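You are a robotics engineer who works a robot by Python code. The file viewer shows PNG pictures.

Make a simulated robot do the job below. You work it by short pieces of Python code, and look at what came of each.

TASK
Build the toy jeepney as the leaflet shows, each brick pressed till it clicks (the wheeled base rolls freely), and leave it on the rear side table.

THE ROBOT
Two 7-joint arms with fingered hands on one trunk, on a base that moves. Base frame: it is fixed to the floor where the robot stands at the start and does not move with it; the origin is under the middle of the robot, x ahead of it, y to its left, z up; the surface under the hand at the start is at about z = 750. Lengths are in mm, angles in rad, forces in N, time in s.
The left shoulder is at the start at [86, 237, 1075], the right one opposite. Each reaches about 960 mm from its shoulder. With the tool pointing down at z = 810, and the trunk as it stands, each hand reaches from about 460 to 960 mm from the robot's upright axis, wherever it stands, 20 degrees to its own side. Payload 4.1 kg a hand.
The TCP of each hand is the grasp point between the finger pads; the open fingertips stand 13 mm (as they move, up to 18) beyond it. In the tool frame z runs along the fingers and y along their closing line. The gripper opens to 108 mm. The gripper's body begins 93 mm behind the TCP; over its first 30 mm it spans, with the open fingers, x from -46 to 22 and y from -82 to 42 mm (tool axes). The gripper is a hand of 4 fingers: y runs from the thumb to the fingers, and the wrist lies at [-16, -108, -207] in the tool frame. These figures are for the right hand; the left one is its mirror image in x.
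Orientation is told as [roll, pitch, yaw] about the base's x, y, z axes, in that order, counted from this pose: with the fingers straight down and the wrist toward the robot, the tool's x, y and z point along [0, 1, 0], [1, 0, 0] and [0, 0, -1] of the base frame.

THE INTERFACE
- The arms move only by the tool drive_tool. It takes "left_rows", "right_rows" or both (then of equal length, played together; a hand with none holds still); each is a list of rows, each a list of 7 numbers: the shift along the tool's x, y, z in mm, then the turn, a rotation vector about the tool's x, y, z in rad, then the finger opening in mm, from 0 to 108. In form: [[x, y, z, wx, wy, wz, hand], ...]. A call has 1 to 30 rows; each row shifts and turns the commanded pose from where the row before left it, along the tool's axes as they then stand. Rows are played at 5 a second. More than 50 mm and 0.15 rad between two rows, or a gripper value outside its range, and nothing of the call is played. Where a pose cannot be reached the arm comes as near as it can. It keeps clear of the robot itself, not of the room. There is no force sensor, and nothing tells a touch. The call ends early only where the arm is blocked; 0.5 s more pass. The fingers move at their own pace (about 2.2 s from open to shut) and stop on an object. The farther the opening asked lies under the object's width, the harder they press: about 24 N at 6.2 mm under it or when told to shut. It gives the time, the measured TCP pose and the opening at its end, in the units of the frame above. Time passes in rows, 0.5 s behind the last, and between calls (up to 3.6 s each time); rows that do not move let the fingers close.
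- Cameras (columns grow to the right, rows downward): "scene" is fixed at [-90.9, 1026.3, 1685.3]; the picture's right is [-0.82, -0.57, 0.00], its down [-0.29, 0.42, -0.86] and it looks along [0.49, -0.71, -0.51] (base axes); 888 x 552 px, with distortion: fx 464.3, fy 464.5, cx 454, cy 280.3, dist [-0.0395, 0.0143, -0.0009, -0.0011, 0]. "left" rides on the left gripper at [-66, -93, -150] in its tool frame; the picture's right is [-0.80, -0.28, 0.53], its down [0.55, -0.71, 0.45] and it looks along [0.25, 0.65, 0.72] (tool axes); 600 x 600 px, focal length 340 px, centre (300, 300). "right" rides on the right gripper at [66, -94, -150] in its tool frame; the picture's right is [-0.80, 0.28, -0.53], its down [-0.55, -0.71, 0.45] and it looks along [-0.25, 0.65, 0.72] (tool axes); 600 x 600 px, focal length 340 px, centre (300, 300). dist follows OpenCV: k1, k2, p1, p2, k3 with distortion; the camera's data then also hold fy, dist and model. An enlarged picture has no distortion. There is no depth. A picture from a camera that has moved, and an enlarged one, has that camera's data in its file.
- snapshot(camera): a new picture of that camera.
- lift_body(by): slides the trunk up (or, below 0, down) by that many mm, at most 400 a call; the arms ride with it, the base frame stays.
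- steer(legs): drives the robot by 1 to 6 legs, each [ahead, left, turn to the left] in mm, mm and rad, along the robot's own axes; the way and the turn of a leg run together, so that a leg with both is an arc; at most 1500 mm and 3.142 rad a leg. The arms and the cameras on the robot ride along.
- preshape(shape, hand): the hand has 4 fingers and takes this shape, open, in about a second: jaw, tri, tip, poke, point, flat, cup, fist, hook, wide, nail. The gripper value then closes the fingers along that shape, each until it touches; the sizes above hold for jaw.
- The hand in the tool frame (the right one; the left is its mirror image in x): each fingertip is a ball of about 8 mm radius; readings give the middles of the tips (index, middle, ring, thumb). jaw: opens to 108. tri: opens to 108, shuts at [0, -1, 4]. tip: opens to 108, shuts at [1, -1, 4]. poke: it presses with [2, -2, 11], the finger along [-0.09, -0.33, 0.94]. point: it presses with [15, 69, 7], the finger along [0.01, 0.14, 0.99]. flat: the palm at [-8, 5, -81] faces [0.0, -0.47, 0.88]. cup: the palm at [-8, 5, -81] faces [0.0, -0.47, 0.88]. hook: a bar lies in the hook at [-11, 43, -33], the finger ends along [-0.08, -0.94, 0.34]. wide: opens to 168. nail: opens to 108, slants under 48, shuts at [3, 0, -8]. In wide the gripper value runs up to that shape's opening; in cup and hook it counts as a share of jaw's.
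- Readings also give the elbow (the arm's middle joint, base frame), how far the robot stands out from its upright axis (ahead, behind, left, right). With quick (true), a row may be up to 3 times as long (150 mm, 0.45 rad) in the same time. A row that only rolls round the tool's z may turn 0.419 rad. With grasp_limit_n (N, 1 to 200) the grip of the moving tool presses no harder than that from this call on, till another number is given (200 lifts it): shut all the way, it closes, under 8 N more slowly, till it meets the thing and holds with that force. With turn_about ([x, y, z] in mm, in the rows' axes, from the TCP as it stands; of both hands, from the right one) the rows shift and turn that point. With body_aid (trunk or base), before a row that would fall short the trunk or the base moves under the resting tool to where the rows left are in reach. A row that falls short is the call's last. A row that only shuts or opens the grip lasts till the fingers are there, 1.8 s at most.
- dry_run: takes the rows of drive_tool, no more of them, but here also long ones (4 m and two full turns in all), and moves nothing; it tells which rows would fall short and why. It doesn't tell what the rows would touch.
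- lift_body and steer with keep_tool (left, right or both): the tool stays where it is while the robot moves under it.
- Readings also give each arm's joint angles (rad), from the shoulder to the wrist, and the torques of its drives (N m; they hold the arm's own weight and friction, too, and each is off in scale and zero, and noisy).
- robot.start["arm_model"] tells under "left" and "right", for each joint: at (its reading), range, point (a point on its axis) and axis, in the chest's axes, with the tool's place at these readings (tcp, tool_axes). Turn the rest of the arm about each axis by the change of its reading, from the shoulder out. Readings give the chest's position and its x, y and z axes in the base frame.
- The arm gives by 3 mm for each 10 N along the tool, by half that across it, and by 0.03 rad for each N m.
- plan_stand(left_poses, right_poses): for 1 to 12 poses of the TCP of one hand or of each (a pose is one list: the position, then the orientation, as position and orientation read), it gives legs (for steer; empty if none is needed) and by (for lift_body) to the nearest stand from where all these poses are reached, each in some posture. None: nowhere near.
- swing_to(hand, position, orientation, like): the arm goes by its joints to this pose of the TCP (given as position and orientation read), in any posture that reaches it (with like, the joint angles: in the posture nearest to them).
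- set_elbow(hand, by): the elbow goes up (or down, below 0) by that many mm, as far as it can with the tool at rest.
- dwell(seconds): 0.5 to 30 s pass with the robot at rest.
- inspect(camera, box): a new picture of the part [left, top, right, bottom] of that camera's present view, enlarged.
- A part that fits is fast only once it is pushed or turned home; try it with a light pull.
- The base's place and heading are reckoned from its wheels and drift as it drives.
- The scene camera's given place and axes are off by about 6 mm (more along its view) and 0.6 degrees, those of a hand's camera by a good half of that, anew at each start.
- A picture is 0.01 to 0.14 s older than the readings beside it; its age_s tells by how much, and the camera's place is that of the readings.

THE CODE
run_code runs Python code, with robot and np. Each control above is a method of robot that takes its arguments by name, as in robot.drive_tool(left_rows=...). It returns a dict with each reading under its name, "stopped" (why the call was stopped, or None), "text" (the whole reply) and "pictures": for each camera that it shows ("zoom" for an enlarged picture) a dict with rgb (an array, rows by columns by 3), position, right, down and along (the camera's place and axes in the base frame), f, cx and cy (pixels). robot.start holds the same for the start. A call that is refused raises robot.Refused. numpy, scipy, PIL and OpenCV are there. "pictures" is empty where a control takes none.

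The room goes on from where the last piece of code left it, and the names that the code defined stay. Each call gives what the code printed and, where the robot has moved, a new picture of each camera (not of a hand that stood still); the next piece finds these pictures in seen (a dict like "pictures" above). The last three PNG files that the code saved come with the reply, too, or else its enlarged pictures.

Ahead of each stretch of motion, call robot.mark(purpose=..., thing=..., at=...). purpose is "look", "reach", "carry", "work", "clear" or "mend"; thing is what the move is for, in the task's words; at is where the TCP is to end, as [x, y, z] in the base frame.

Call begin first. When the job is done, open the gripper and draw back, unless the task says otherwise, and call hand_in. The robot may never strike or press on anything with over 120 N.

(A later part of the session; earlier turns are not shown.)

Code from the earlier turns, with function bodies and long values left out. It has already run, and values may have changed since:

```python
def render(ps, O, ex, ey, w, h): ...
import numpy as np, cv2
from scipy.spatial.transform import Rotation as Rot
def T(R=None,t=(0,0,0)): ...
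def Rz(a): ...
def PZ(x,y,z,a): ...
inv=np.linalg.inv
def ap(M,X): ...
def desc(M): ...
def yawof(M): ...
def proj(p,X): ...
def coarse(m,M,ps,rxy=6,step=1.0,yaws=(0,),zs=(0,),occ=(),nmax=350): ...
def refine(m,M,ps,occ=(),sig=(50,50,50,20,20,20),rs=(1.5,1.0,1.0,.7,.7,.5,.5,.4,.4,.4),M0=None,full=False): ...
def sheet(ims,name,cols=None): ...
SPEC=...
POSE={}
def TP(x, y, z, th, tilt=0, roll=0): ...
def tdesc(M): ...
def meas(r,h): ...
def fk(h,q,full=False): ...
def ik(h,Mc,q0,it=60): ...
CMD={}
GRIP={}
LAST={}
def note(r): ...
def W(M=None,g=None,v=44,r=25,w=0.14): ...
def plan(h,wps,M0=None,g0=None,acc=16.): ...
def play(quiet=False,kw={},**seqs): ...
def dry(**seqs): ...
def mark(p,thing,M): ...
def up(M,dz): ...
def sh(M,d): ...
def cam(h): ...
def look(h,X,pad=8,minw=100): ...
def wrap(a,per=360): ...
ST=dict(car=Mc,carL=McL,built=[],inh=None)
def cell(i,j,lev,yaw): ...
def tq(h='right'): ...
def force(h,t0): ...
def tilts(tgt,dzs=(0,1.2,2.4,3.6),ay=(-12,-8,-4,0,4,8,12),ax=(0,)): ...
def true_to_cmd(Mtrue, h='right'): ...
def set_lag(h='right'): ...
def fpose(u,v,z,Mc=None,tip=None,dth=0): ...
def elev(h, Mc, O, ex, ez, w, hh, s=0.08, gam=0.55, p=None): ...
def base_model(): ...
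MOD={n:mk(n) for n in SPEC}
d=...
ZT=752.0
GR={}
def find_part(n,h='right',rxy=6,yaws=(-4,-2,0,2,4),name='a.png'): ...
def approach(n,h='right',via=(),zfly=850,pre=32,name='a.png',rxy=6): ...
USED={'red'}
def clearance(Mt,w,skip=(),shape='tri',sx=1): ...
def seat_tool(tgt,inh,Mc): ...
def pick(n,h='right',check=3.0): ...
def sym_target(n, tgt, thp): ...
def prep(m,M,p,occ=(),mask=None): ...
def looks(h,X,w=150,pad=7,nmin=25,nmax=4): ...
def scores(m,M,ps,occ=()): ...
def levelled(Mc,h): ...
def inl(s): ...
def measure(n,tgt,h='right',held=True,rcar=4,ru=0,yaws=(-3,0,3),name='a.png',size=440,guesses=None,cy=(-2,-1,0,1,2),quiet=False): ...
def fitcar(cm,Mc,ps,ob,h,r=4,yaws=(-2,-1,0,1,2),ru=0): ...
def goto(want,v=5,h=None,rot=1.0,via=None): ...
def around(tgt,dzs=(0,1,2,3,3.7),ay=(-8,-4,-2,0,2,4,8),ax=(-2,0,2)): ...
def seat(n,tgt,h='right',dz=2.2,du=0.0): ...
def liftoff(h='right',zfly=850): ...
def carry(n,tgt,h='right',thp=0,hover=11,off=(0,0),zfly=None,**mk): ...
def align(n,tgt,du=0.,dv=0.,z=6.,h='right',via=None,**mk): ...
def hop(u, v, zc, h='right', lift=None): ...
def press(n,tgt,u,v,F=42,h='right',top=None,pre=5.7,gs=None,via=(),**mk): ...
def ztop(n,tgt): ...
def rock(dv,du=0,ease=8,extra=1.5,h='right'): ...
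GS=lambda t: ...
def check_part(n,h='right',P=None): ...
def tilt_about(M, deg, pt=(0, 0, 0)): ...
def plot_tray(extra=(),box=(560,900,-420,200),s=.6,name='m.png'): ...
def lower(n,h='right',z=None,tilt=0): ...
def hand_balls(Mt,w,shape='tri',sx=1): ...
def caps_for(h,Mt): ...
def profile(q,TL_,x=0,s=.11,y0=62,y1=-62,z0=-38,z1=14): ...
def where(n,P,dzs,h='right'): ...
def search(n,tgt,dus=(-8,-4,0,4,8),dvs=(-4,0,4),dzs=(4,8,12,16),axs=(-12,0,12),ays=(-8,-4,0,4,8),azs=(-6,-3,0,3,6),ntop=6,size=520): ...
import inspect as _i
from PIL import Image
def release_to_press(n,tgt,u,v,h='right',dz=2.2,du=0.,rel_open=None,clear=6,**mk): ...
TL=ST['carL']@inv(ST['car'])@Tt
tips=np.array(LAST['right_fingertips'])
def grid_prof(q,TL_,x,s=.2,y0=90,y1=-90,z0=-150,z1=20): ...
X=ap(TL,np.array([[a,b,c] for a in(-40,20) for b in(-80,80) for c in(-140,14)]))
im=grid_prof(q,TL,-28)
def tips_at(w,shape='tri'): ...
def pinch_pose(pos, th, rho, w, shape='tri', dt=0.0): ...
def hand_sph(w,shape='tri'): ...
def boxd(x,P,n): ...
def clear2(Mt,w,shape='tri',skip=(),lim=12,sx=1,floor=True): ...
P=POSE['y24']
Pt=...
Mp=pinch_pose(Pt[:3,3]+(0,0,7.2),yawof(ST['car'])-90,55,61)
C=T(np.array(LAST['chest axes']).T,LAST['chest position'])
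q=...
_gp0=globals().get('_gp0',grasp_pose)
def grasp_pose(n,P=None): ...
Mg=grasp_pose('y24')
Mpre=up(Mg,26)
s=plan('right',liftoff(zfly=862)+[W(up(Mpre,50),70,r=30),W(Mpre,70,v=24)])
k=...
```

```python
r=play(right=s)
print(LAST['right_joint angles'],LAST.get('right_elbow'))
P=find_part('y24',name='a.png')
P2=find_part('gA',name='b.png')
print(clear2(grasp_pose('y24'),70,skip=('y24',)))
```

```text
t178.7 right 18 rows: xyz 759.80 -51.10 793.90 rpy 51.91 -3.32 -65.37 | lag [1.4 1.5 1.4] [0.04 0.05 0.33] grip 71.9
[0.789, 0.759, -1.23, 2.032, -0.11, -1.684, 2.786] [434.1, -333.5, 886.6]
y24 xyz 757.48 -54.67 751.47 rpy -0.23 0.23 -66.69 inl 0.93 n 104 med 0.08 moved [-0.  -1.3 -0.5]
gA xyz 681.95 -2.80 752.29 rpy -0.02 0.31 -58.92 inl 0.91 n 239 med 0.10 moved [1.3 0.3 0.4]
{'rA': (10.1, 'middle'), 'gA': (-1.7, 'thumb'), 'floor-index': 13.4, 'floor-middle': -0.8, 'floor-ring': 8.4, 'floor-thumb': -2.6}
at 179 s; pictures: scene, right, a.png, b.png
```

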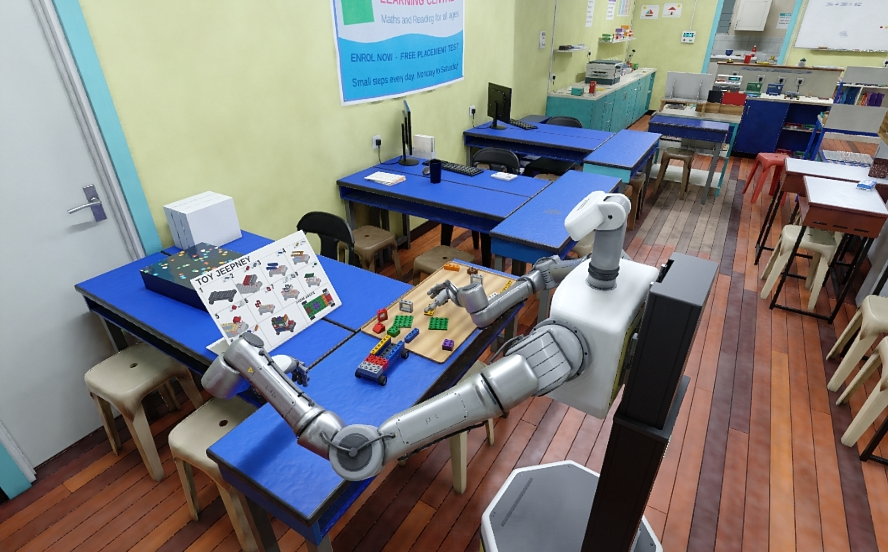

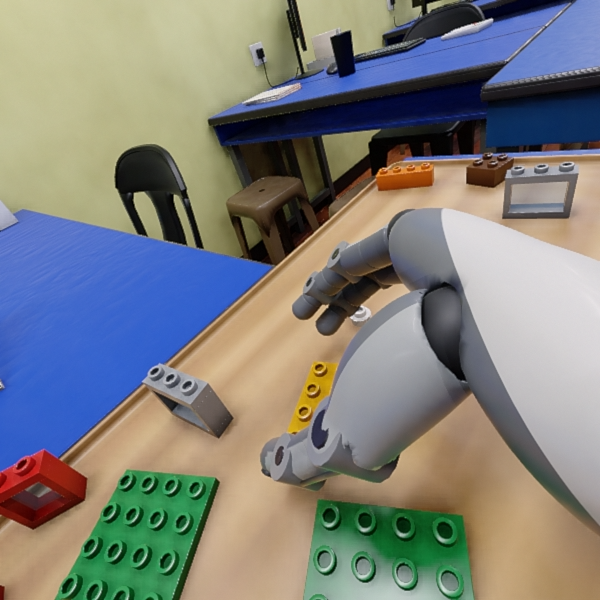

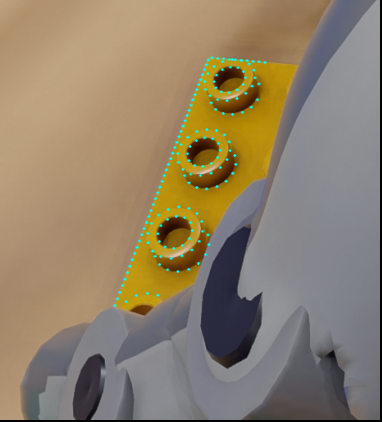

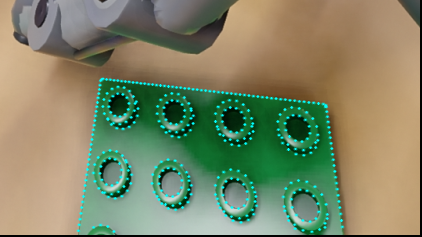

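```python
def boxd(x,P,n):
    nx,ny=SPEC[n][:2];a=np.array(MOD[n].size);x=ap(inv(P),x);lo=np.array([-a[0]/2,-a[1]/2,0]);hi=np.array([a[0]/2,a[1]/2,a[2]])
    d=np.linalg.norm(np.maximum(0,np.maximum(lo-x,x-hi)))
    sx=(np.arange(nx)-(nx-1)/2)*16;sy=(np.arange(ny)-(ny-1)/2)*16
    rr=np.hypot(np.abs(sx-x[0]).min(),np.abs(sy-x[1]).min())
    return min(d,np.hypot(max(0,rr-4.8),max(0,x[2]-a[2]-4.05,a[2]-x[2])))
POSE['y24'][2,3]=751.8
for off in((0,0),(2,0),(3,0)):
    GR['y24']['off']=off;Mg=grasp_pose('y24')
    print(off,tdesc(Mg),[(np.round(ap(Mg,c),0).tolist(),round(boxd(ap(Mg,c),POSE['gA'],'gA')-r,1)) for c,r,nm in hand_sph(69) if nm=='thumb'][:9:1])
print(LAST['right_fingertips'])
print(ap(POSE['gA'],[[32,32,0],[32,-32,0],[-32,32,0],[-32,-32,0]]))
```

```text
(0, 0) xyz 758.40 -53.87 766.33 rpy 51.94 -3.38 -64.80 [([740.0, -16.0, 758.0], np.float64(6.0)), ([736.0, -16.0, 761.0], np.float64(2.4)), ([733.0, -16.0, 764.0], np.float64(-0.0)), ([729.0, -16.0, 766.0], np.float64(-0.2)), ([725.0, -16.0, 769.0], np.float64(0.1)), ([721.0, -16.0, 772.0], np.float64(0.6)), ([721.0, -16.0, 772.0], np.float64(0.6)), ([716.0, -18.0, 776.0], np.float64(4.1)), ([711.0, -20.0, 780.0], np.float64(8.4))]
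(2, 0) xyz 760.23 -53.07 766.33 rpy 51.94 -3.38 -64.80 [([742.0, -15.0, 758.0], np.float64(7.7)), ([738.0, -15.0, 761.0], np.float64(4.0)), ([734.0, -15.0, 764.0], np.float64(1.3)), ([731.0, -15.0, 766.0], np.float64(0.4)), ([727.0, -15.0, 769.0], np.float64(1.1)), ([723.0, -15.0, 772.0], np.float64(1.0)), ([723.0, -15.0, 772.0], np.float64(1.0)), ([718.0, -17.0, 776.0], np.float64(4.1)), ([712.0, -19.0, 780.0], np.float64(8.2))]
(3, 0) xyz 761.15 -52.68 766.33 rpy 51.94 -3.38 -64.80 [([743.0, -15.0, 758.0], np.float64(8.6)), ([739.0, -15.0, 761.0], np.float64(4.9)), ([735.0, -15.0, 764.0], np.float64(2.1)), ([731.0, -15.0, 766.0], np.float64(0.8)), ([728.0, -15.0, 769.0], np.float64(1.7)), ([724.0, -15.0, 772.0], np.float64(1.3)), ([724.0, -15.0, 772.0], np.float64(1.3)), ([719.0, -17.0, 776.0], np.float64(4.1)), ([713.0, -19.0, 780.0], np.float64(8.1))]
[[9.5, 42.7, 4.5], [-8.9, 42.7, 4.6], [-27.3, -6.9, -60.6], [-4.5, -43.2, 3.2]]
[[725.87399053 -13.68900029 752.09892755]
 [671.06067507 -46.72685397 752.12487958]
 [692.83674904  41.12357425 752.44870862]
 [638.02343358   8.08572058 752.47466066]]
at 179 s; pictures: none, as the robot has not moved
```

```python
def corr_cmd(Mg,h='right',tool=None):
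    tool=cam(h)['tool'] if tool is None else tool
    N=Mg.copy();N[:3,3]-=tool[:3,3]-CMD[h][:3,3];dR=Rot.from_matrix(CMD[h][:3,:3]@tool[:3,:3].T).as_rotvec()
    N[:3,:3]=Rot.from_rotvec(0.7*dR).as_matrix()@N[:3,:3];return N
def tiprep(n,P=None,h='right'):
    P=POSE[n] if P is None else P;Tt=meas(LAST,h)
    print('   tips in part frame',np.round(ap(inv(PZ(*P[:3,3],yawof(P)))@Tt,LAST[h+'_fingertips']),1)[[0,1,3]].tolist(),'tool',np.array(LAST[h+'_fingertips'])[[0,1,3]].tolist())
GR['y24'].update(off=(1,0),z=6.3)
Mg=grasp_pose('y24');Mgc=corr_cmd(Mg);mark('reach','yellow 2x4 plate',Mgc);ST['t0']=tq('right')
r=play(right=plan('right',[W(up(Mgc,7),70,v=14,r=2),W(Mgc,70,v=4)]));print(force('right',ST['t0']))
tiprep('y24')
M=check_part('y24')
```

```text
t179.8 right 4 rows: xyz 756.90 -52.30 772.10 rpy 52.14 -2.46 -64.74 | lag [-1.2  0.7  6.4] [0.87 0.21 0.39] grip 71.2
[ 3.5  0.8 14.1]
   tips in part frame [[39.7, 11.2, 26.9], [40.7, 0.0, 12.3], [-45.3, -1.3, 12.9]] tool [[9.5, 42.7, 4.5], [-8.9, 42.7, 4.6], [-4.5, -43.2, 3.2]]
in tool xyz -15.02 0.37 10.70 rpy 126.85 0.15 93.52 inl 0.96 n 213 med 0.08 | z 752.1 tips [[9.5, 42.7, 4.5], [-8.9, 42.7, 4.6], [-27.3, -6.9, -60.6], [-4.5, -43.2, 3.2]]
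at 180 s; pictures: scene, right, a.png
```

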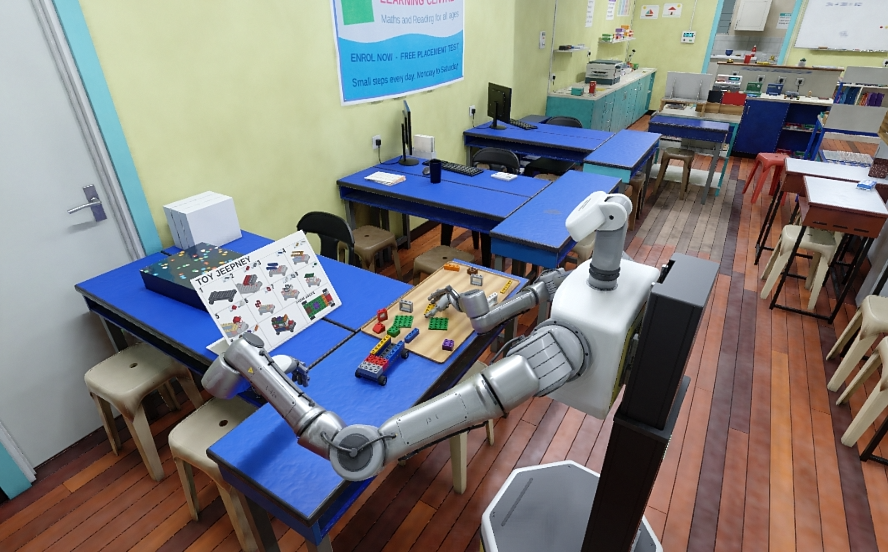

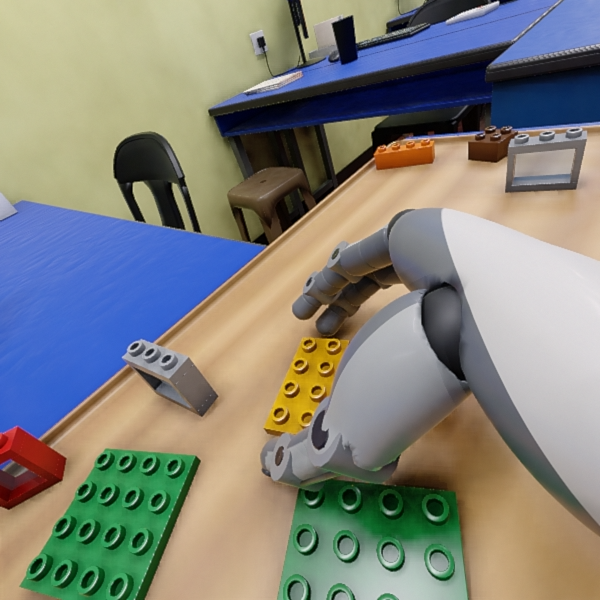

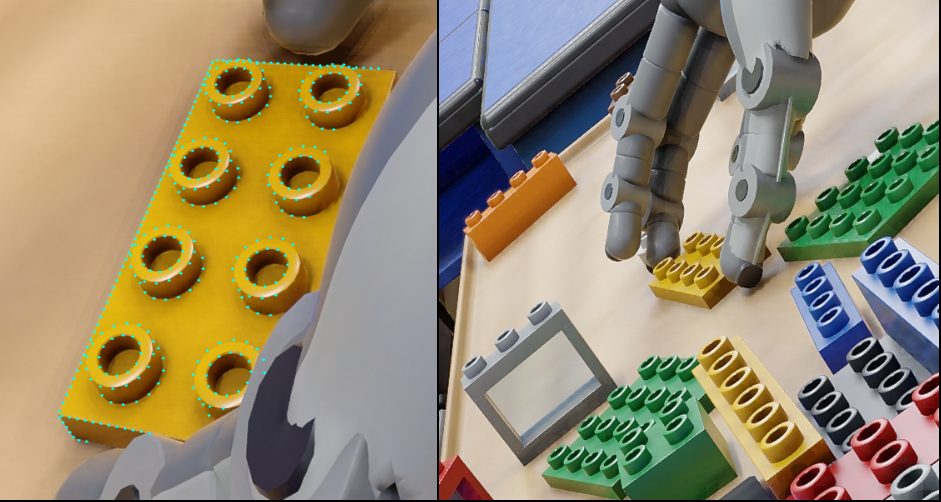

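```python
print({k:v for k,v in LAST.items() if k.startswith('right') or k.startswith('chest')})
Tt=cam('right')['tool']
z=robot.inspect(camera='scene',box=[400,240,580,360])['pictures']['zoom']['rgb'];Image.fromarray(z).save('a.png')
X=ap(Tt,np.array([[a,b,c] for a in(-50,20) for b in(-70,70) for c in(-110,14)]))+(0,-10,-3)
q=look('left',X,2);Image.fromarray((255*(q['rgb']/255.)**.7).astype(np.uint8)).save('b.png')
X=ap(Tt,np.array([[a,b,c] for a in(-20,10) for b in(-55,55) for c in(-25,14)]))+(0,-10,-3)
q=look('left',X,1,minw=50);Image.fromarray((255*(q['rgb']/255.)**.7).astype(np.uint8)).save('c.png')
```

```text
{'right_position': [756.9, -52.3, 772.1], 'right_orientation': [0.91, -0.043, -1.13], 'right_gripper_width': 71.2, 'right_shape': 'tri', 'right_fingertips': [[9.5, 42.7, 4.5], [-8.9, 42.7, 4.6], [-27.3, -6.9, -60.6], [-4.5, -43.2, 3.2]], 'right_joint angles': [0.674, 0.705, -1.134, 1.984, -0.197, -1.618, 2.705], 'right_joint torques': [10.99, 5.62, 4.44, 0.38, 1.46, -0.24, -1.07], 'right_elbow': [406.5, -326.9, 849.1], "right joints allow a turn about the tool's z of": [1.222, -4.014], 'chest position': [87.8, 111.6, 1068.7], 'chest axes': [[1.0, 0.001, -0.0022], [-0.001, 1.0, -0.0013], [0.0022, 0.0013, 1.0]]}
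at 180 s; pictures: a.png, b.png, c.png
```

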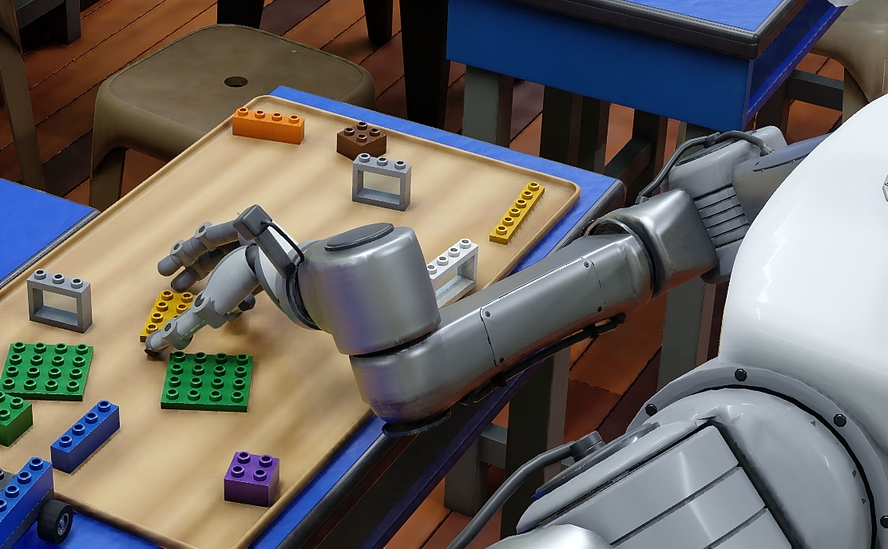

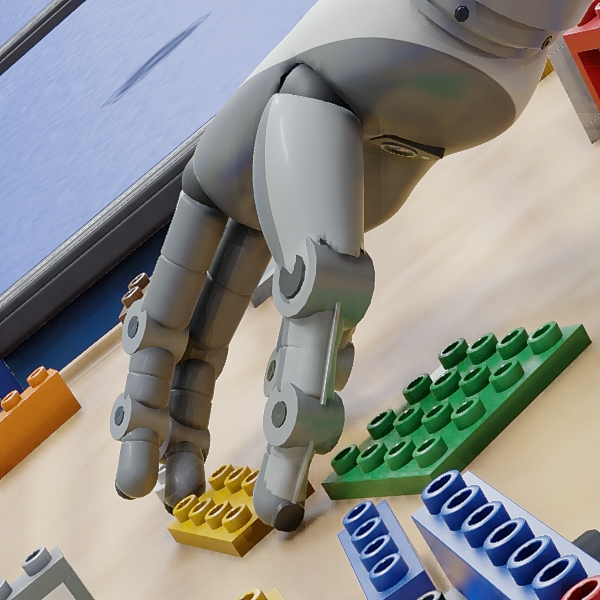

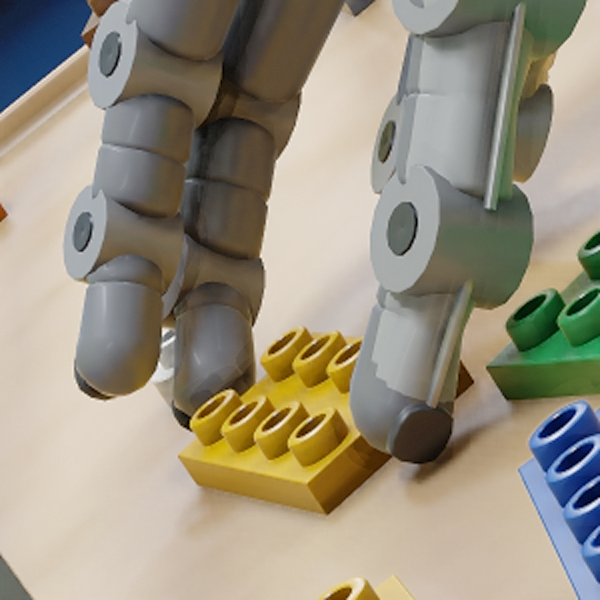

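```python
C=T(np.array(LAST['chest axes']).T,LAST['chest position']);q=np.array(LAST['right_joint angles'])
E,ax,pt=fk('right',q,True);axb=ax@C[:3,:3].T;ptb=ap(C,pt)
for i in range(7): print(i+1,np.round(ptb[i]),np.round(axb[i],2))
dt=tq('right')-ST['t0'];print('dtau',np.round(dt,2))
Tt=cam('right')['tool']
for nm,X,last in [('tips',ap(Tt,(-9,0,4)),7),('thumb',ap(Tt,(-4.5,-43,3)),7),('middle',ap(Tt,(-9,43,4)),7),('ring',ap(Tt,(-27,26,-37)),7),('housing',ptb[5]+axb[5]*40,5),('forearm',(ptb[3]+ptb[5])/2,5)]:
    J=np.cross(axb,X-ptb)[:,2]/1000;J[last:]=0;f=-(J@dt)/(J@J);print(nm,np.round(X),round(f,1),np.round(dt+J*f,2))
X=np.array([ptb[5]+(a,b,c) for a in(-70,70) for b in(-130,70) for c in(-90,0)])
q_=look('left',X,2);Image.fromarray((255*(q_['rgb']/255.)**.7).astype(np.uint8)).save('b.png')
Image.fromarray(robot.snapshot(camera='left')['pictures']['left']['rgb']).save('l.png')
```

```text
1 [ 154.  -54. 1069.] [ 0.   -0.96  0.3 ]
2 [ 167. -126. 1074.] [-0.78 -0.19 -0.6 ]
3 [ 233. -194. 1009.] [ 0.58 -0.59 -0.57]
4 [ 405. -327.  848.] [ 0.6  -0.16  0.78]
5 [ 458. -232.  827.] [ 0.28  0.96 -0.01]
6 [549. -24. 883.] [ 0.44 -0.12  0.89]
7 [595. -40. 858.] [ 0.84 -0.29 -0.46]
dtau [-8.5   0.12 -7.24 -2.54  3.53 -0.11 -0.94]
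tips [754. -53. 761.] 15.5 [ 0.38  0.92 -1.24  0.91 -0.11  0.07 -0.38]
thumb [737. -13. 763.] 15.6 [ 0.21  0.39 -0.98  1.27  0.28  0.32  0.07]
middle [772. -92. 763.] 15.1 [ 0.42  1.41 -1.56  0.51 -0.45 -0.17 -0.8 ]
ring [725. -94. 773.] 16.5 [ 0.49  1.42 -1.53  0.63 -0.08 -0.28 -1.05]
housing [566. -29. 919.] 21.6 [ 0.01  0.08 -0.96  1.91  2.49 -0.11 -0.94]
forearm [ 477. -176.  866.] 28.8 [ 0.39  2.88 -2.81  0.43  3.45 -0.11 -0.94]
at 180 s; pictures: b.png, l.png
```

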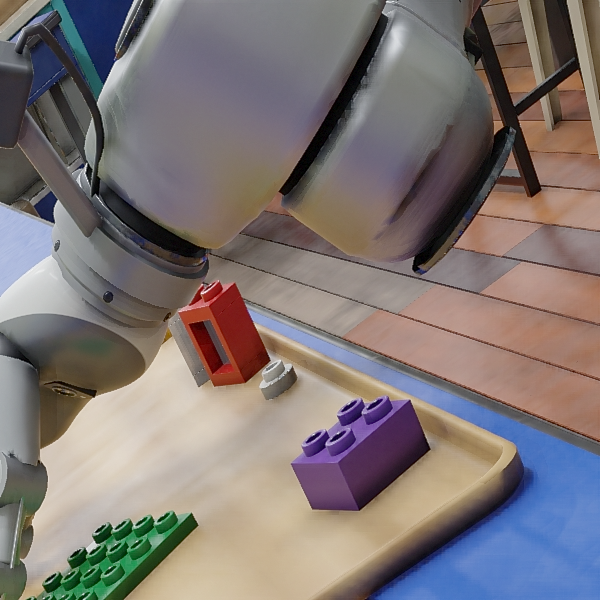

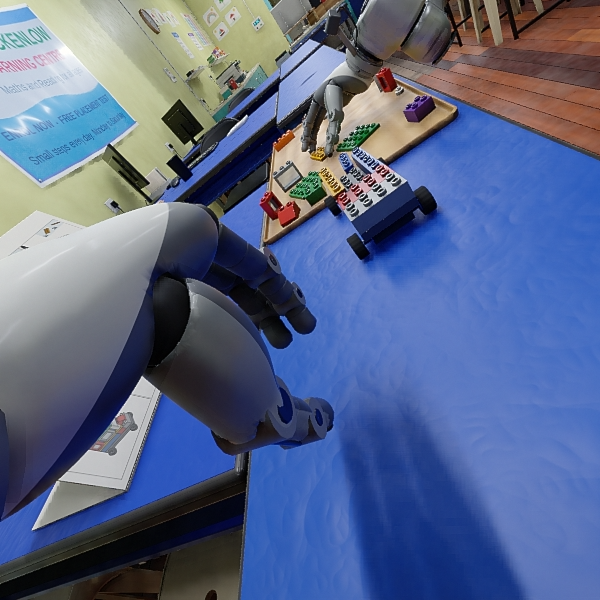

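```python
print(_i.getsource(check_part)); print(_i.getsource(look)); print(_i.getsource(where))
import re
src=open('/workdir/vis.py').read();print(re.findall(r'def .*',src))
```

```text
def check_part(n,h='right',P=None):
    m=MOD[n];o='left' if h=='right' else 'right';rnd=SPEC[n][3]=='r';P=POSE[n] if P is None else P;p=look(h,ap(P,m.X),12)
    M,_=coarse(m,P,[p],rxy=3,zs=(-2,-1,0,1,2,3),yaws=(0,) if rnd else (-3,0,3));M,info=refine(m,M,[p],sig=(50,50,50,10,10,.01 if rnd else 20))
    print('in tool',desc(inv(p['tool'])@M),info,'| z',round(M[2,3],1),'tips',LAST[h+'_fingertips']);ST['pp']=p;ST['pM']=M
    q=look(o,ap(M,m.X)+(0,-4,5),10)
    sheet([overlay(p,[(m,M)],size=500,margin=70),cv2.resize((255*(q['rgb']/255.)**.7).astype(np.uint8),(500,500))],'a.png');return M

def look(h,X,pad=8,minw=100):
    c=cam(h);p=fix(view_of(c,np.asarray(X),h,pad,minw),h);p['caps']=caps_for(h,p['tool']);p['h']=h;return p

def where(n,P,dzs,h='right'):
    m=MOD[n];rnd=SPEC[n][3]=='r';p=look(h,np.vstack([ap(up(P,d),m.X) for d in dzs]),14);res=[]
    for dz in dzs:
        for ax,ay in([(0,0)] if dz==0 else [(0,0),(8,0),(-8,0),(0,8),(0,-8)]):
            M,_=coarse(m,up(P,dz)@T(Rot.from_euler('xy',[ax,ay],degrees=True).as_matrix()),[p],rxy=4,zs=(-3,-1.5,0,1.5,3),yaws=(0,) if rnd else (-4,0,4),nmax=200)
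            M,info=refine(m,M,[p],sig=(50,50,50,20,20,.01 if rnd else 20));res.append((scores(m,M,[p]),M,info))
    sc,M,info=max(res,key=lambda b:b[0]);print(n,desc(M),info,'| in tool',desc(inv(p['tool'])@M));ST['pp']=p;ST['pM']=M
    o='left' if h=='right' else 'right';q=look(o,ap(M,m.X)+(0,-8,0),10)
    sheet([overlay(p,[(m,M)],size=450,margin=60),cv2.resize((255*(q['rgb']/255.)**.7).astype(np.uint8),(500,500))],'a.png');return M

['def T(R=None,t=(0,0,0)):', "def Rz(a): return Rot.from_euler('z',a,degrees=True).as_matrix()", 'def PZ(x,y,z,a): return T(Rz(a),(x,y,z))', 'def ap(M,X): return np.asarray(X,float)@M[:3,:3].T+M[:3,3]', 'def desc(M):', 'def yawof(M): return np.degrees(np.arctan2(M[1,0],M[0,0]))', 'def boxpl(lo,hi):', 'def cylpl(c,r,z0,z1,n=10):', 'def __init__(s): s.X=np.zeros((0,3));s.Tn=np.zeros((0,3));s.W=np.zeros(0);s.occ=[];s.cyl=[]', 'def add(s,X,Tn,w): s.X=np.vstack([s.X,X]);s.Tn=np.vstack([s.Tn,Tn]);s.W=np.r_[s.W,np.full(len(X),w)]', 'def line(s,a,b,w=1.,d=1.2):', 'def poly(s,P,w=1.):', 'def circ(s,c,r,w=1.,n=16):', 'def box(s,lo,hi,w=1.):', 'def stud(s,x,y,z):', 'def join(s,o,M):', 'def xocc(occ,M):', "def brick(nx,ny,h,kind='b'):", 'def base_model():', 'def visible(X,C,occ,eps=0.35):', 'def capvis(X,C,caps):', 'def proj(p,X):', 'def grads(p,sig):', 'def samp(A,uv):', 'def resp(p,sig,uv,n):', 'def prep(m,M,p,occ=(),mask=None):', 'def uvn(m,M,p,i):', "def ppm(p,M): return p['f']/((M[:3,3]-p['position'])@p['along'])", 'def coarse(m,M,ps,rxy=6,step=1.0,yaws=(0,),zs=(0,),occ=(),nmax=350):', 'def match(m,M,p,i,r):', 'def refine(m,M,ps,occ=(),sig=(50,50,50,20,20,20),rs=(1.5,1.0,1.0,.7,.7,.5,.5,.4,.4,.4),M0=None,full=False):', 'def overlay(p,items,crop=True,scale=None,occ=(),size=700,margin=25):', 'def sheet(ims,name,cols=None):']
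at 180 s; pictures: none, as the robot has not moved
```

```python
def fit_in(h,n,P,rxy=14,zs=(-6,-3,0,3)):
    m=MOD[n];p=look(h,np.vstack([ap(P,m.X)+(d,d,0) for d in(-rxy,rxy)]),4,minw=50)
    M,_=coarse(m,P,[p],rxy=rxy,step=1.5,zs=zs,yaws=(0,));M,_=coarse(m,M,[p],rxy=2,step=.5,zs=(-1,0,1));M,info=refine(m,M,[p],sig=(50,50,50,1,1,2));return M,info,p
Py=ST['pM'];Ml,info,p=fit_in('left','y24',Py);print(desc(Py),'|',desc(Ml),info)
Mg_l,info,p2=fit_in('left','gA',POSE['gA']);print(desc(Mg_l),info)
Pg=find_part('gA',name='b.png')
d=Ml[:3,3]-Py[:3,3];print(d, Mg_l[:3,3]-Pg[:3,3])
TLl=sh(Tt,d)
X=ap(TLl,np.array([[a,b,c] for a in(-25,10) for b in(-60,-25) for c in(-40,14)]))
q_=look('left',X,1,minw=40);im=(255*(q_['rgb']/255.)**.7).astype(np.uint8);k=1000/im.shape[1];im=cv2.resize(im,None,fx=k,fy=k,interpolation=cv2.INTER_CUBIC)
def pj(X): 
    u=proj(q_,np.atleast_2d(X));u=u[0] if isinstance(u,tuple) else u;return (u[:,:2]*k).astype(int)
s_=q_['f']*k/((ap(TLl,(-4.5,-43,3))-q_['position'])@q_['along'])
for c,r in[((-4.5,-43.2,3.2),8.5),((-4,-51,-20.5),8.7),((-8.9,42.7,4.6),7*.9)]:
    Xc=ap(TLl,c);cv2.circle(im,tuple(pj(Xc)[0]),int(r*s_),(255,0,0),1);cv2.line(im,tuple(pj(Xc)[0]),tuple(pj([Xc[0],Xc[1],Ml[2,3]])[0]),(255,255,0),1)
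for u in pj(ap(sh(Pg,d),MOD['gA'].X)): cv2.circle(im,tuple(u),1,(0,255,255),-1)
for u in pj(ap(Ml,MOD['y24'].X)): cv2.circle(im,tuple(u),1,(0,0,255),-1)
Image.fromarray(im).save('a.png')
```

```text
xyz 755.37 -52.79 752.12 rpy -0.82 0.09 -66.96 | xyz 755.03 -63.61 744.96 rpy 0.12 0.13 -67.13 inl 0.76 n 342 med 0.07
xyz 679.44 -7.43 746.07 rpy 0.28 0.09 -59.36 inl 0.87 n 515 med 0.09
gA xyz 680.39 -1.08 752.36 rpy -0.02 -0.04 -59.10 inl 0.92 n 227 med 0.10 moved [-1.6  1.7  0.1]
Traceback (most recent call last):
  File "code109", line 7, in <module>
    d=Ml[:3,3]-Py[:3,3];print(d, Mg_l[:3,3]-Pg[:3,3])
                                            ~~^^^^^^
TypeError: 'float' object is not subscriptable
at 180 s; pictures: b.png
```

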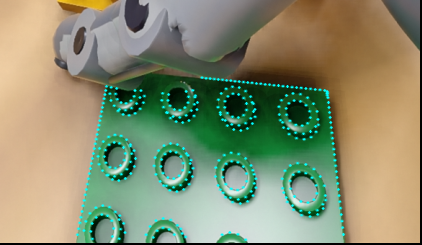

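```python
Pg=POSE['gA'];d=Mg_l[:3,3]-Pg[:3,3];print(d,Ml[:3,3]-Py[:3,3])
TLl=sh(Tt,d)
X=ap(TLl,np.array([[a,b,c] for a in(-25,10) for b in(-60,-25) for c in(-40,14)]))
q_=look('left',X,1,minw=40);im=(255*(q_['rgb']/255.)**.7).astype(np.uint8);k=1000/im.shape[1];im=cv2.resize(im,None,fx=k,fy=k,interpolation=cv2.INTER_CUBIC)
def pj(X): 
    u=proj(q_,np.atleast_2d(X));u=u[0] if isinstance(u,tuple) else u;return (u[:,:2]*k).astype(int)
s_=q_['f']*k/((ap(TLl,(-4.5,-43,3))-q_['position'])@q_['along'])
for c,r in[((-4.5,-43.2,3.2),8.5),((-4,-51,-20.5),8.7),((-8.9,42.7,4.6),7*.9)]:
    Xc=ap(TLl,c);cv2.circle(im,tuple(map(int,pj(Xc)[0])),int(r*s_),(255,0,0),1);cv2.line(im,tuple(map(int,pj(Xc)[0])),tuple(map(int,pj([Xc[0],Xc[1],Mg_l[2,3]])[0])),(255,255,0),1)
for u in pj(ap(sh(Pg,d),MOD['gA'].X)): cv2.circle(im,tuple(map(int,u)),1,(0,255,255),-1)
for u in pj(ap(sh(Py,d),MOD['y24'].X)): cv2.circle(im,tuple(map(int,u)),1,(0,0,255),-1)
Image.fromarray(im).save('a.png')
```

```text
[-0.95674379 -6.34649755 -6.28980921] [ -0.34207017 -10.81614564  -7.16377031]
at 180 s; pictures: a.png
```

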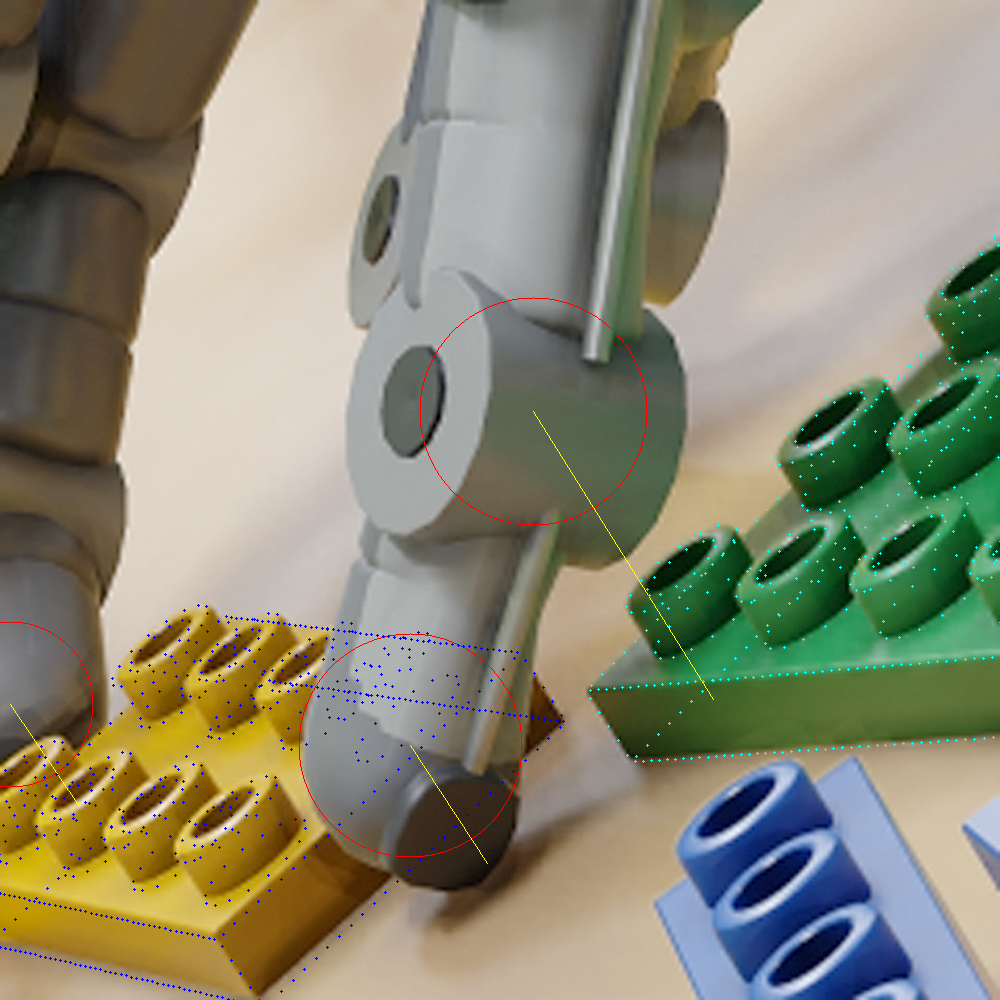

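```python
POSE['y24']=PZ(756.5,-53.7,752,-66.9)
GR['y24']=dict(name='yellow 2x4 plate',th=23,z=2.0,w=31.6,open=41,sq=6,shape='nail',off=(0,0))
Mg=grasp_pose('y24');print(tdesc(Mg),clearance(Mg,41,('y24',),'nail'))
Mh=up(Mg,70);M0=CMD['right']
mark('mend','yellow 2x4 plate',Mg)
s=plan('right',[W(up(M0,24),v=10,r=8),W(Mh,70,v=20)]);print(len(s),dry(right=s).split('\n')[0])
for k,(M,g) in enumerate(s):
    c=clear2(M,g,lim=6,floor=False)
    if c: print(k,c)
```

```text
xyz 756.50 -53.70 754.00 rpy 0.00 0.00 23.10 [('gwB', 3.5)]
16 every row is in reach
0 {'y24': (4.9, 'thumb')}
at 180 s; pictures: scene
```

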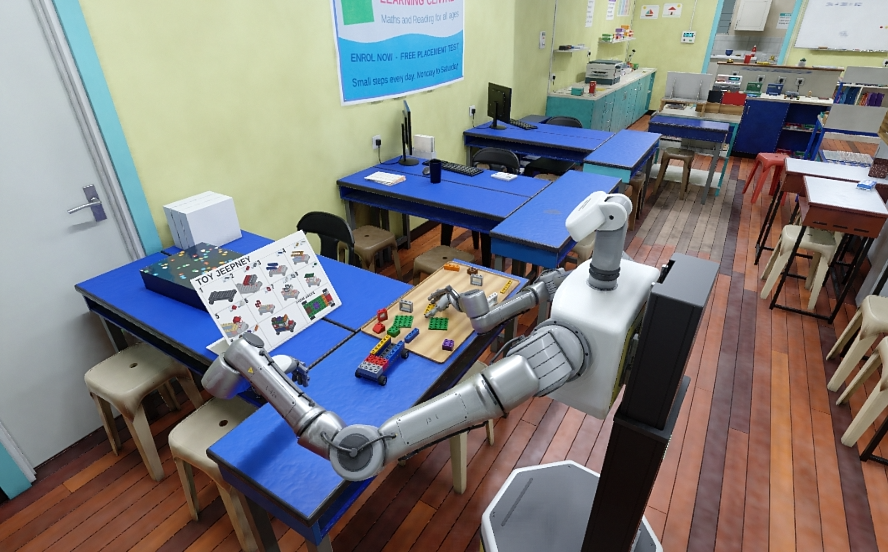

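```python
r=play(right=s)
r=note(robot.preshape(shape='nail',hand='right'));GRIP['right']=r['right_gripper_width'];print(r['right_gripper_width'],r['right_fingertips'])
q=look('left',ap(sh(cam('right')['tool'],d),np.array([[a,b,c] for a in(-10,10) for b in(-75,75) for c in(-40,14)])),1)
Image.fromarray(cv2.resize((255*(q['rgb']/255.)**.7).astype(np.uint8),(900,900))).save('b.png')
GRIP['right']=108.
r=play(right=plan('right',[W(up(Mg,48),50,v=20,r=8),W(up(Mg,20),41,v=14)]));print(r['right_fingertips'])
find_part('y24',name='a.png');find_part('gwB',name='c.png');print(clearance(grasp_pose('y24'),41,('y24',),'nail'),LAST['right_joint angles'])
```

```text
t183.5 right 16 rows: xyz 757.30 -52.10 823.80 rpy -0.00 0.17 23.38 | lag [ 0.8  1.6 -0.2] [-0.07  0.16  0.28] grip 71.5
105.2 [[-0.7, 61.1, 2.8], [-9.3, -3.9, -49.3], [-27.3, -6.9, -60.6], [-7.1, -61.7, 2.2]]
t186.3 right 7 rows: xyz 757.90 -53.80 774.40 rpy -0.00 0.17 23.38 | lag [ 1.4 -0.1  0.4] [-0.07  0.16  0.28] grip 44.6
[[-0.1, 28.0, -6.6], [-9.5, -4.1, -50.7], [-27.3, -6.9, -60.6], [-1.4, -30.6, -8.7]]
y24 xyz 757.82 -54.98 753.06 rpy 0.01 -0.26 -66.86 inl 0.91 n 262 med 0.10 moved [ 1.3 -1.3  1.1]
gwB xyz 827.97 -5.81 753.17 rpy -0.30 -0.04 11.60 inl 0.96 n 296 med 0.07 moved [ 3.  -0.7 -0.3]
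[('gwB', 4.1)] [1.182, 1.035, -1.435, 1.957, 0.785, -0.878, 1.066]
at 186 s; pictures: scene, right, b.png, a.png, c.png
```

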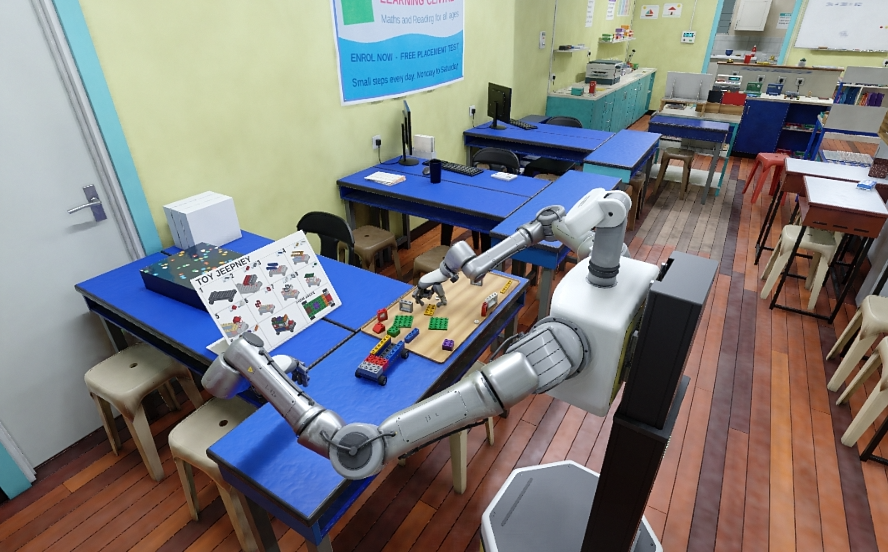

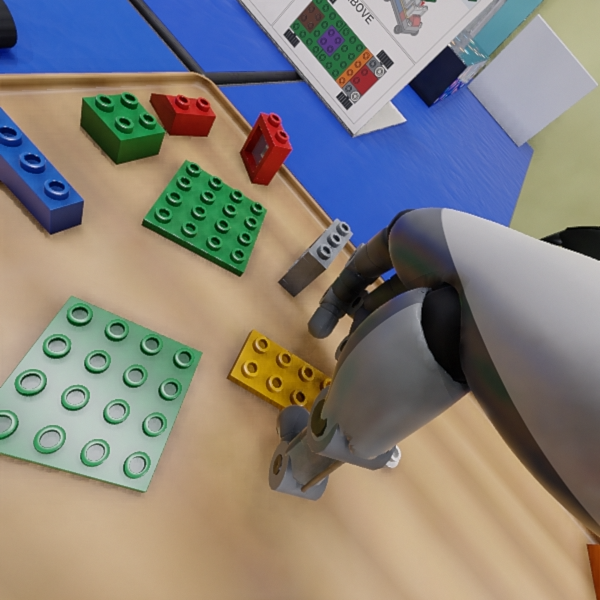

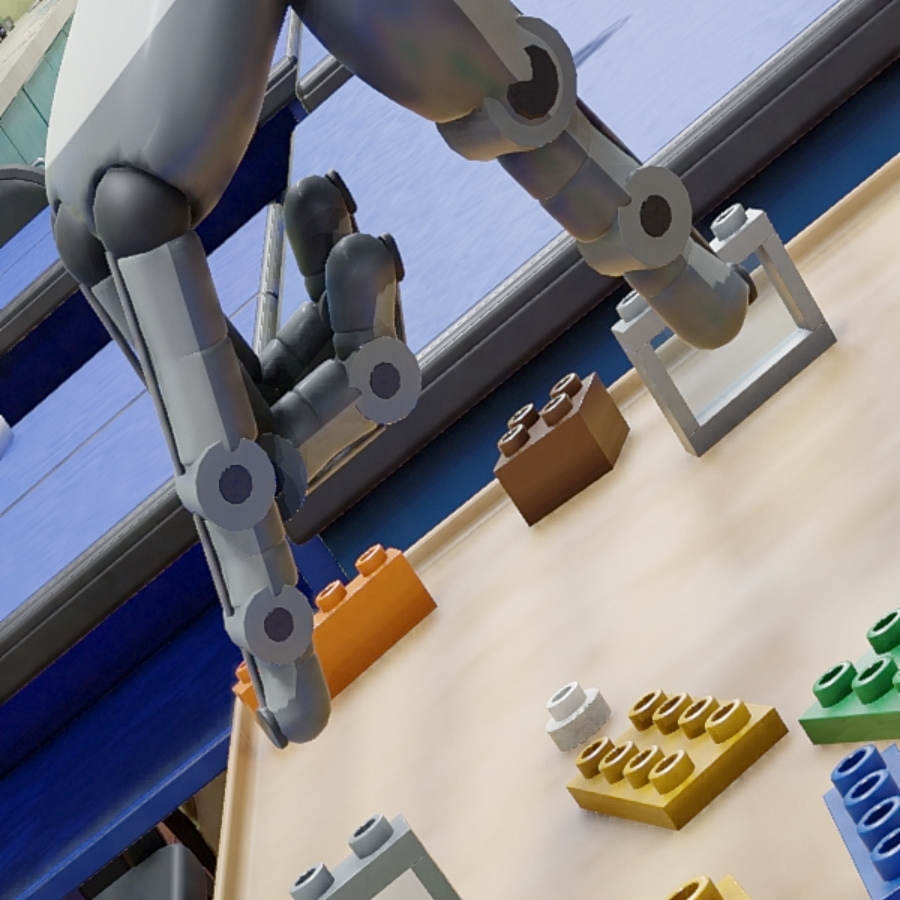

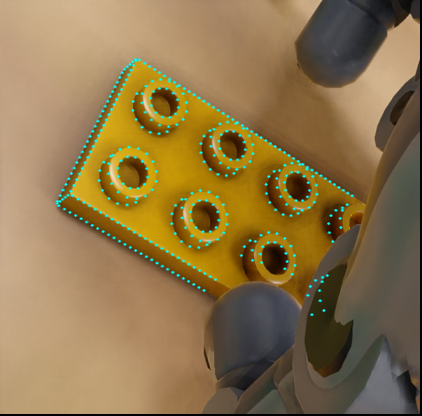

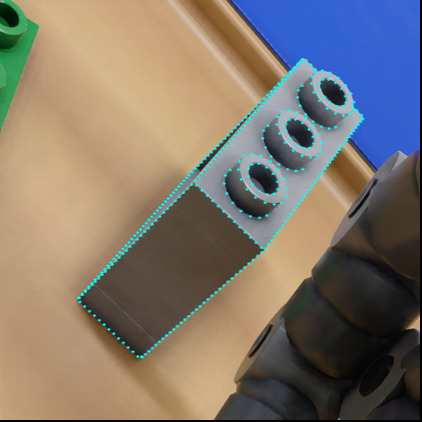

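```python
POSE['y24'][2,3]=752.6
GR['y24'].update(off=(0,1.0),z=1.0)
Mg=grasp_pose('y24');Mgc=corr_cmd(Mg);mark('reach','yellow 2x4 plate',Mgc);ST['t0']=tq('right')
r=play(right=plan('right',[W(up(Mgc,7),41,v=10,r=2),W(Mgc,41,v=3.5)]));print(force('right',ST['t0']))
def side(n,name='b.png',P=None,s=.085,yw=50,h='right'):
    # side view of the pinch from the other hand's camera, with the fingertip readings drawn in
    P=ST['pM'] if P is None else P;Tt=cam(h)['tool'];o='left' if h=='right' else 'right'
    Ml,info,_p=fit_in(o,n,sh(P,ST.get('dL',(0,-6,-6))),rxy=4,zs=(-2,0,2));ST['dL']=Ml[:3,3]-P[:3,3];TL_=sh(Tt,ST['dL'])
    q=look(o,ap(TL_,np.array([[a,b,c] for a in(-6,6) for b in(-yw,yw) for c in(-30,10)])),1,minw=40)
    im=render([q],ap(TL_,[0,yw,-32]),-TL_[:3,1]*s,TL_[:3,2]*s,int(2*yw/s),int(52/s));im=(255*(im/255.)**.65).astype(np.uint8)
    for t,rr in zip(np.array(LAST[h+'_fingertips'])[[0,3]],(7.7,8.5)): cv2.circle(im,(int((yw-t[1])/s),int((t[2]+32)/s)),int(rr/s),(255,0,0),1)
    a=MOD[n].size;X=inv(Tt)@P;k=int(np.argmax(np.abs(X[1,:2])));e=np.zeros(3);e[k]=a[k]/2
    pts=ap(X,[-e,e,e+(0,0,a[2]),-e+(0,0,a[2])]);cv2.polylines(im,[np.array([[(yw-p_[1])/s,(p_[2]+32)/s] for p_ in pts],np.int32)],True,(0,0,255),1)
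    Image.fromarray(im).save(name)
M=check_part('y24');tiprep('y24',M);side('y24')
```

```text
t187.5 right 4 rows: xyz 759.00 -53.90 755.50 rpy 0.06 -0.34 22.80 | lag [1.6 1.  2.3] [ 0.06 -0.14 -0.09] grip 41.5
[2.8 2.5 3. ]
in tool xyz 0.14 -2.55 1.54 rpy 179.01 0.69 -179.95 inl 0.93 n 248 med 0.07 | z 753.0 tips [[0.7, 28.4, -8.0], [-8.8, -4.0, -49.9], [-27.9, -7.9, -59.3], [-0.5, -28.9, -9.1]]
   tips in part frame [[-0.0, 29.9, 10.6], [9.4, -2.8, 52.3], [1.0, -27.4, 11.4]] tool [[0.7, 28.4, -8.0], [-8.8, -4.0, -49.9], [-0.5, -28.9, -9.1]]
at 188 s; pictures: scene, right, a.png, b.png
```

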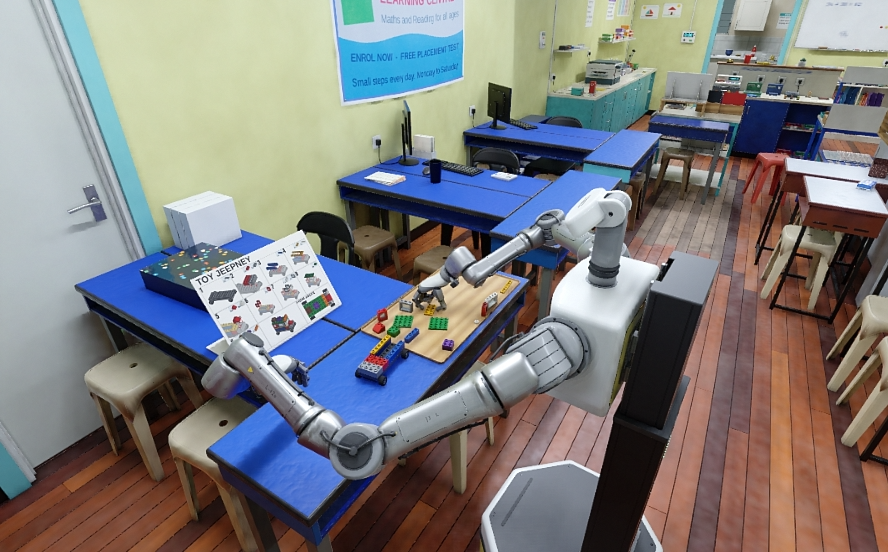

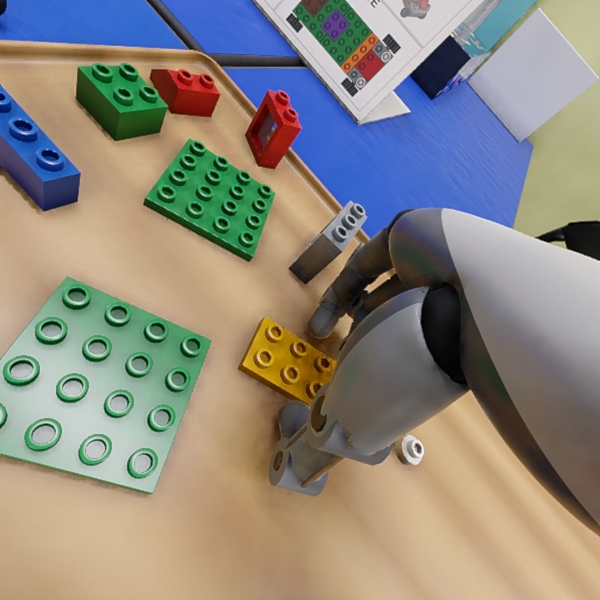

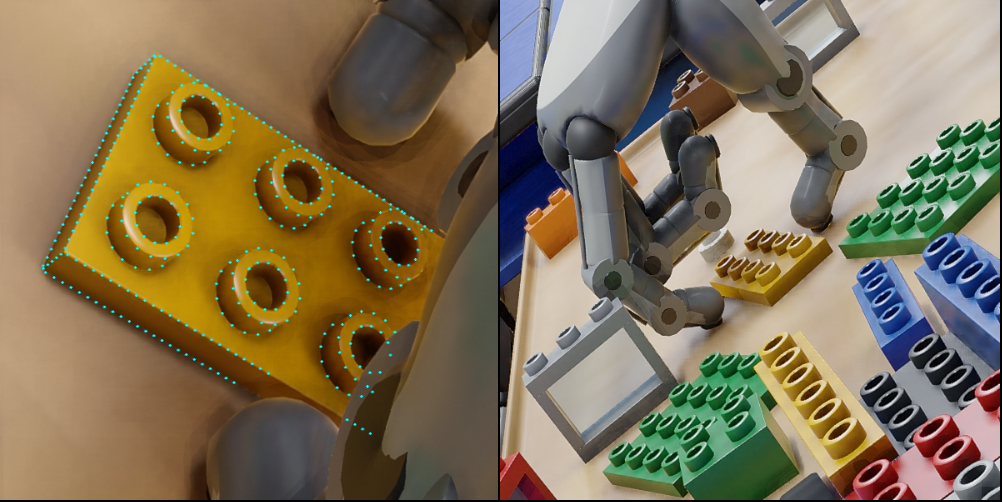

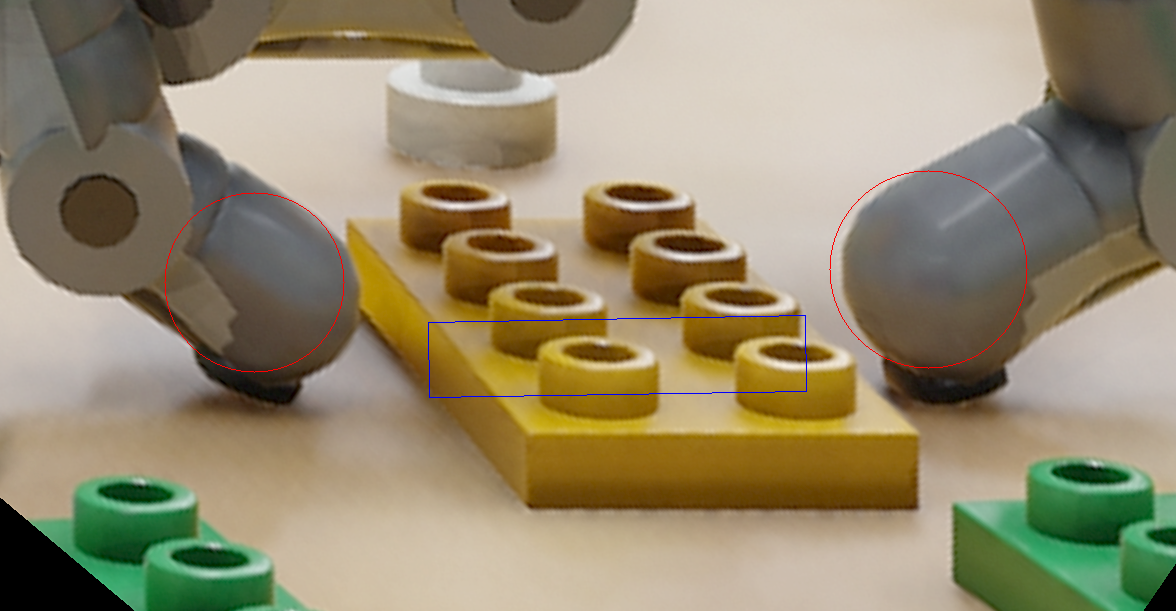

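```python
Mgc=CMD['right'];mark('reach','yellow 2x4 plate',Mgc)
r=play(right=[(Mgc,0.)],kw=dict(grasp_limit_n=5));print(force('right',ST['t0']),r['right_fingertips'])
M=check_part('y24',P=ST['pM']);tiprep('y24',M);side('y24')
r=robot.snapshot(camera='right');print({k:v for k,v in r.items() if k in('time','right_gripper_width','right_fingertips')})
```

```text
t188.2 right 1 rows: xyz 758.60 -54.30 755.10 rpy 0.23 -0.40 22.92 | lag [1.2 0.6 1.9] [ 0.24 -0.13  0.03] grip 31.3
[3.3 1.1 3.3] [[2.0, 22.7, -7.6], [-8.8, -4.0, -49.9], [-27.9, -7.9, -59.3], [0.4, -22.5, -8.6]]
in tool xyz 0.54 -0.92 1.09 rpy 178.92 0.78 179.54 inl 0.95 n 230 med 0.07 | z 753.7 tips [[2.0, 22.7, -7.6], [-8.8, -4.0, -49.9], [-27.9, -7.9, -59.3], [0.4, -22.5, -8.6]]
   tips in part frame [[-0.8, 23.6, 9.1], [10.0, -3.5, 51.2], [0.5, -21.6, 9.8]] tool [[2.0, 22.7, -7.6], [-8.8, -4.0, -49.9], [0.4, -22.5, -8.6]]
{}
at 188 s; pictures: scene, right, a.png, b.png
```

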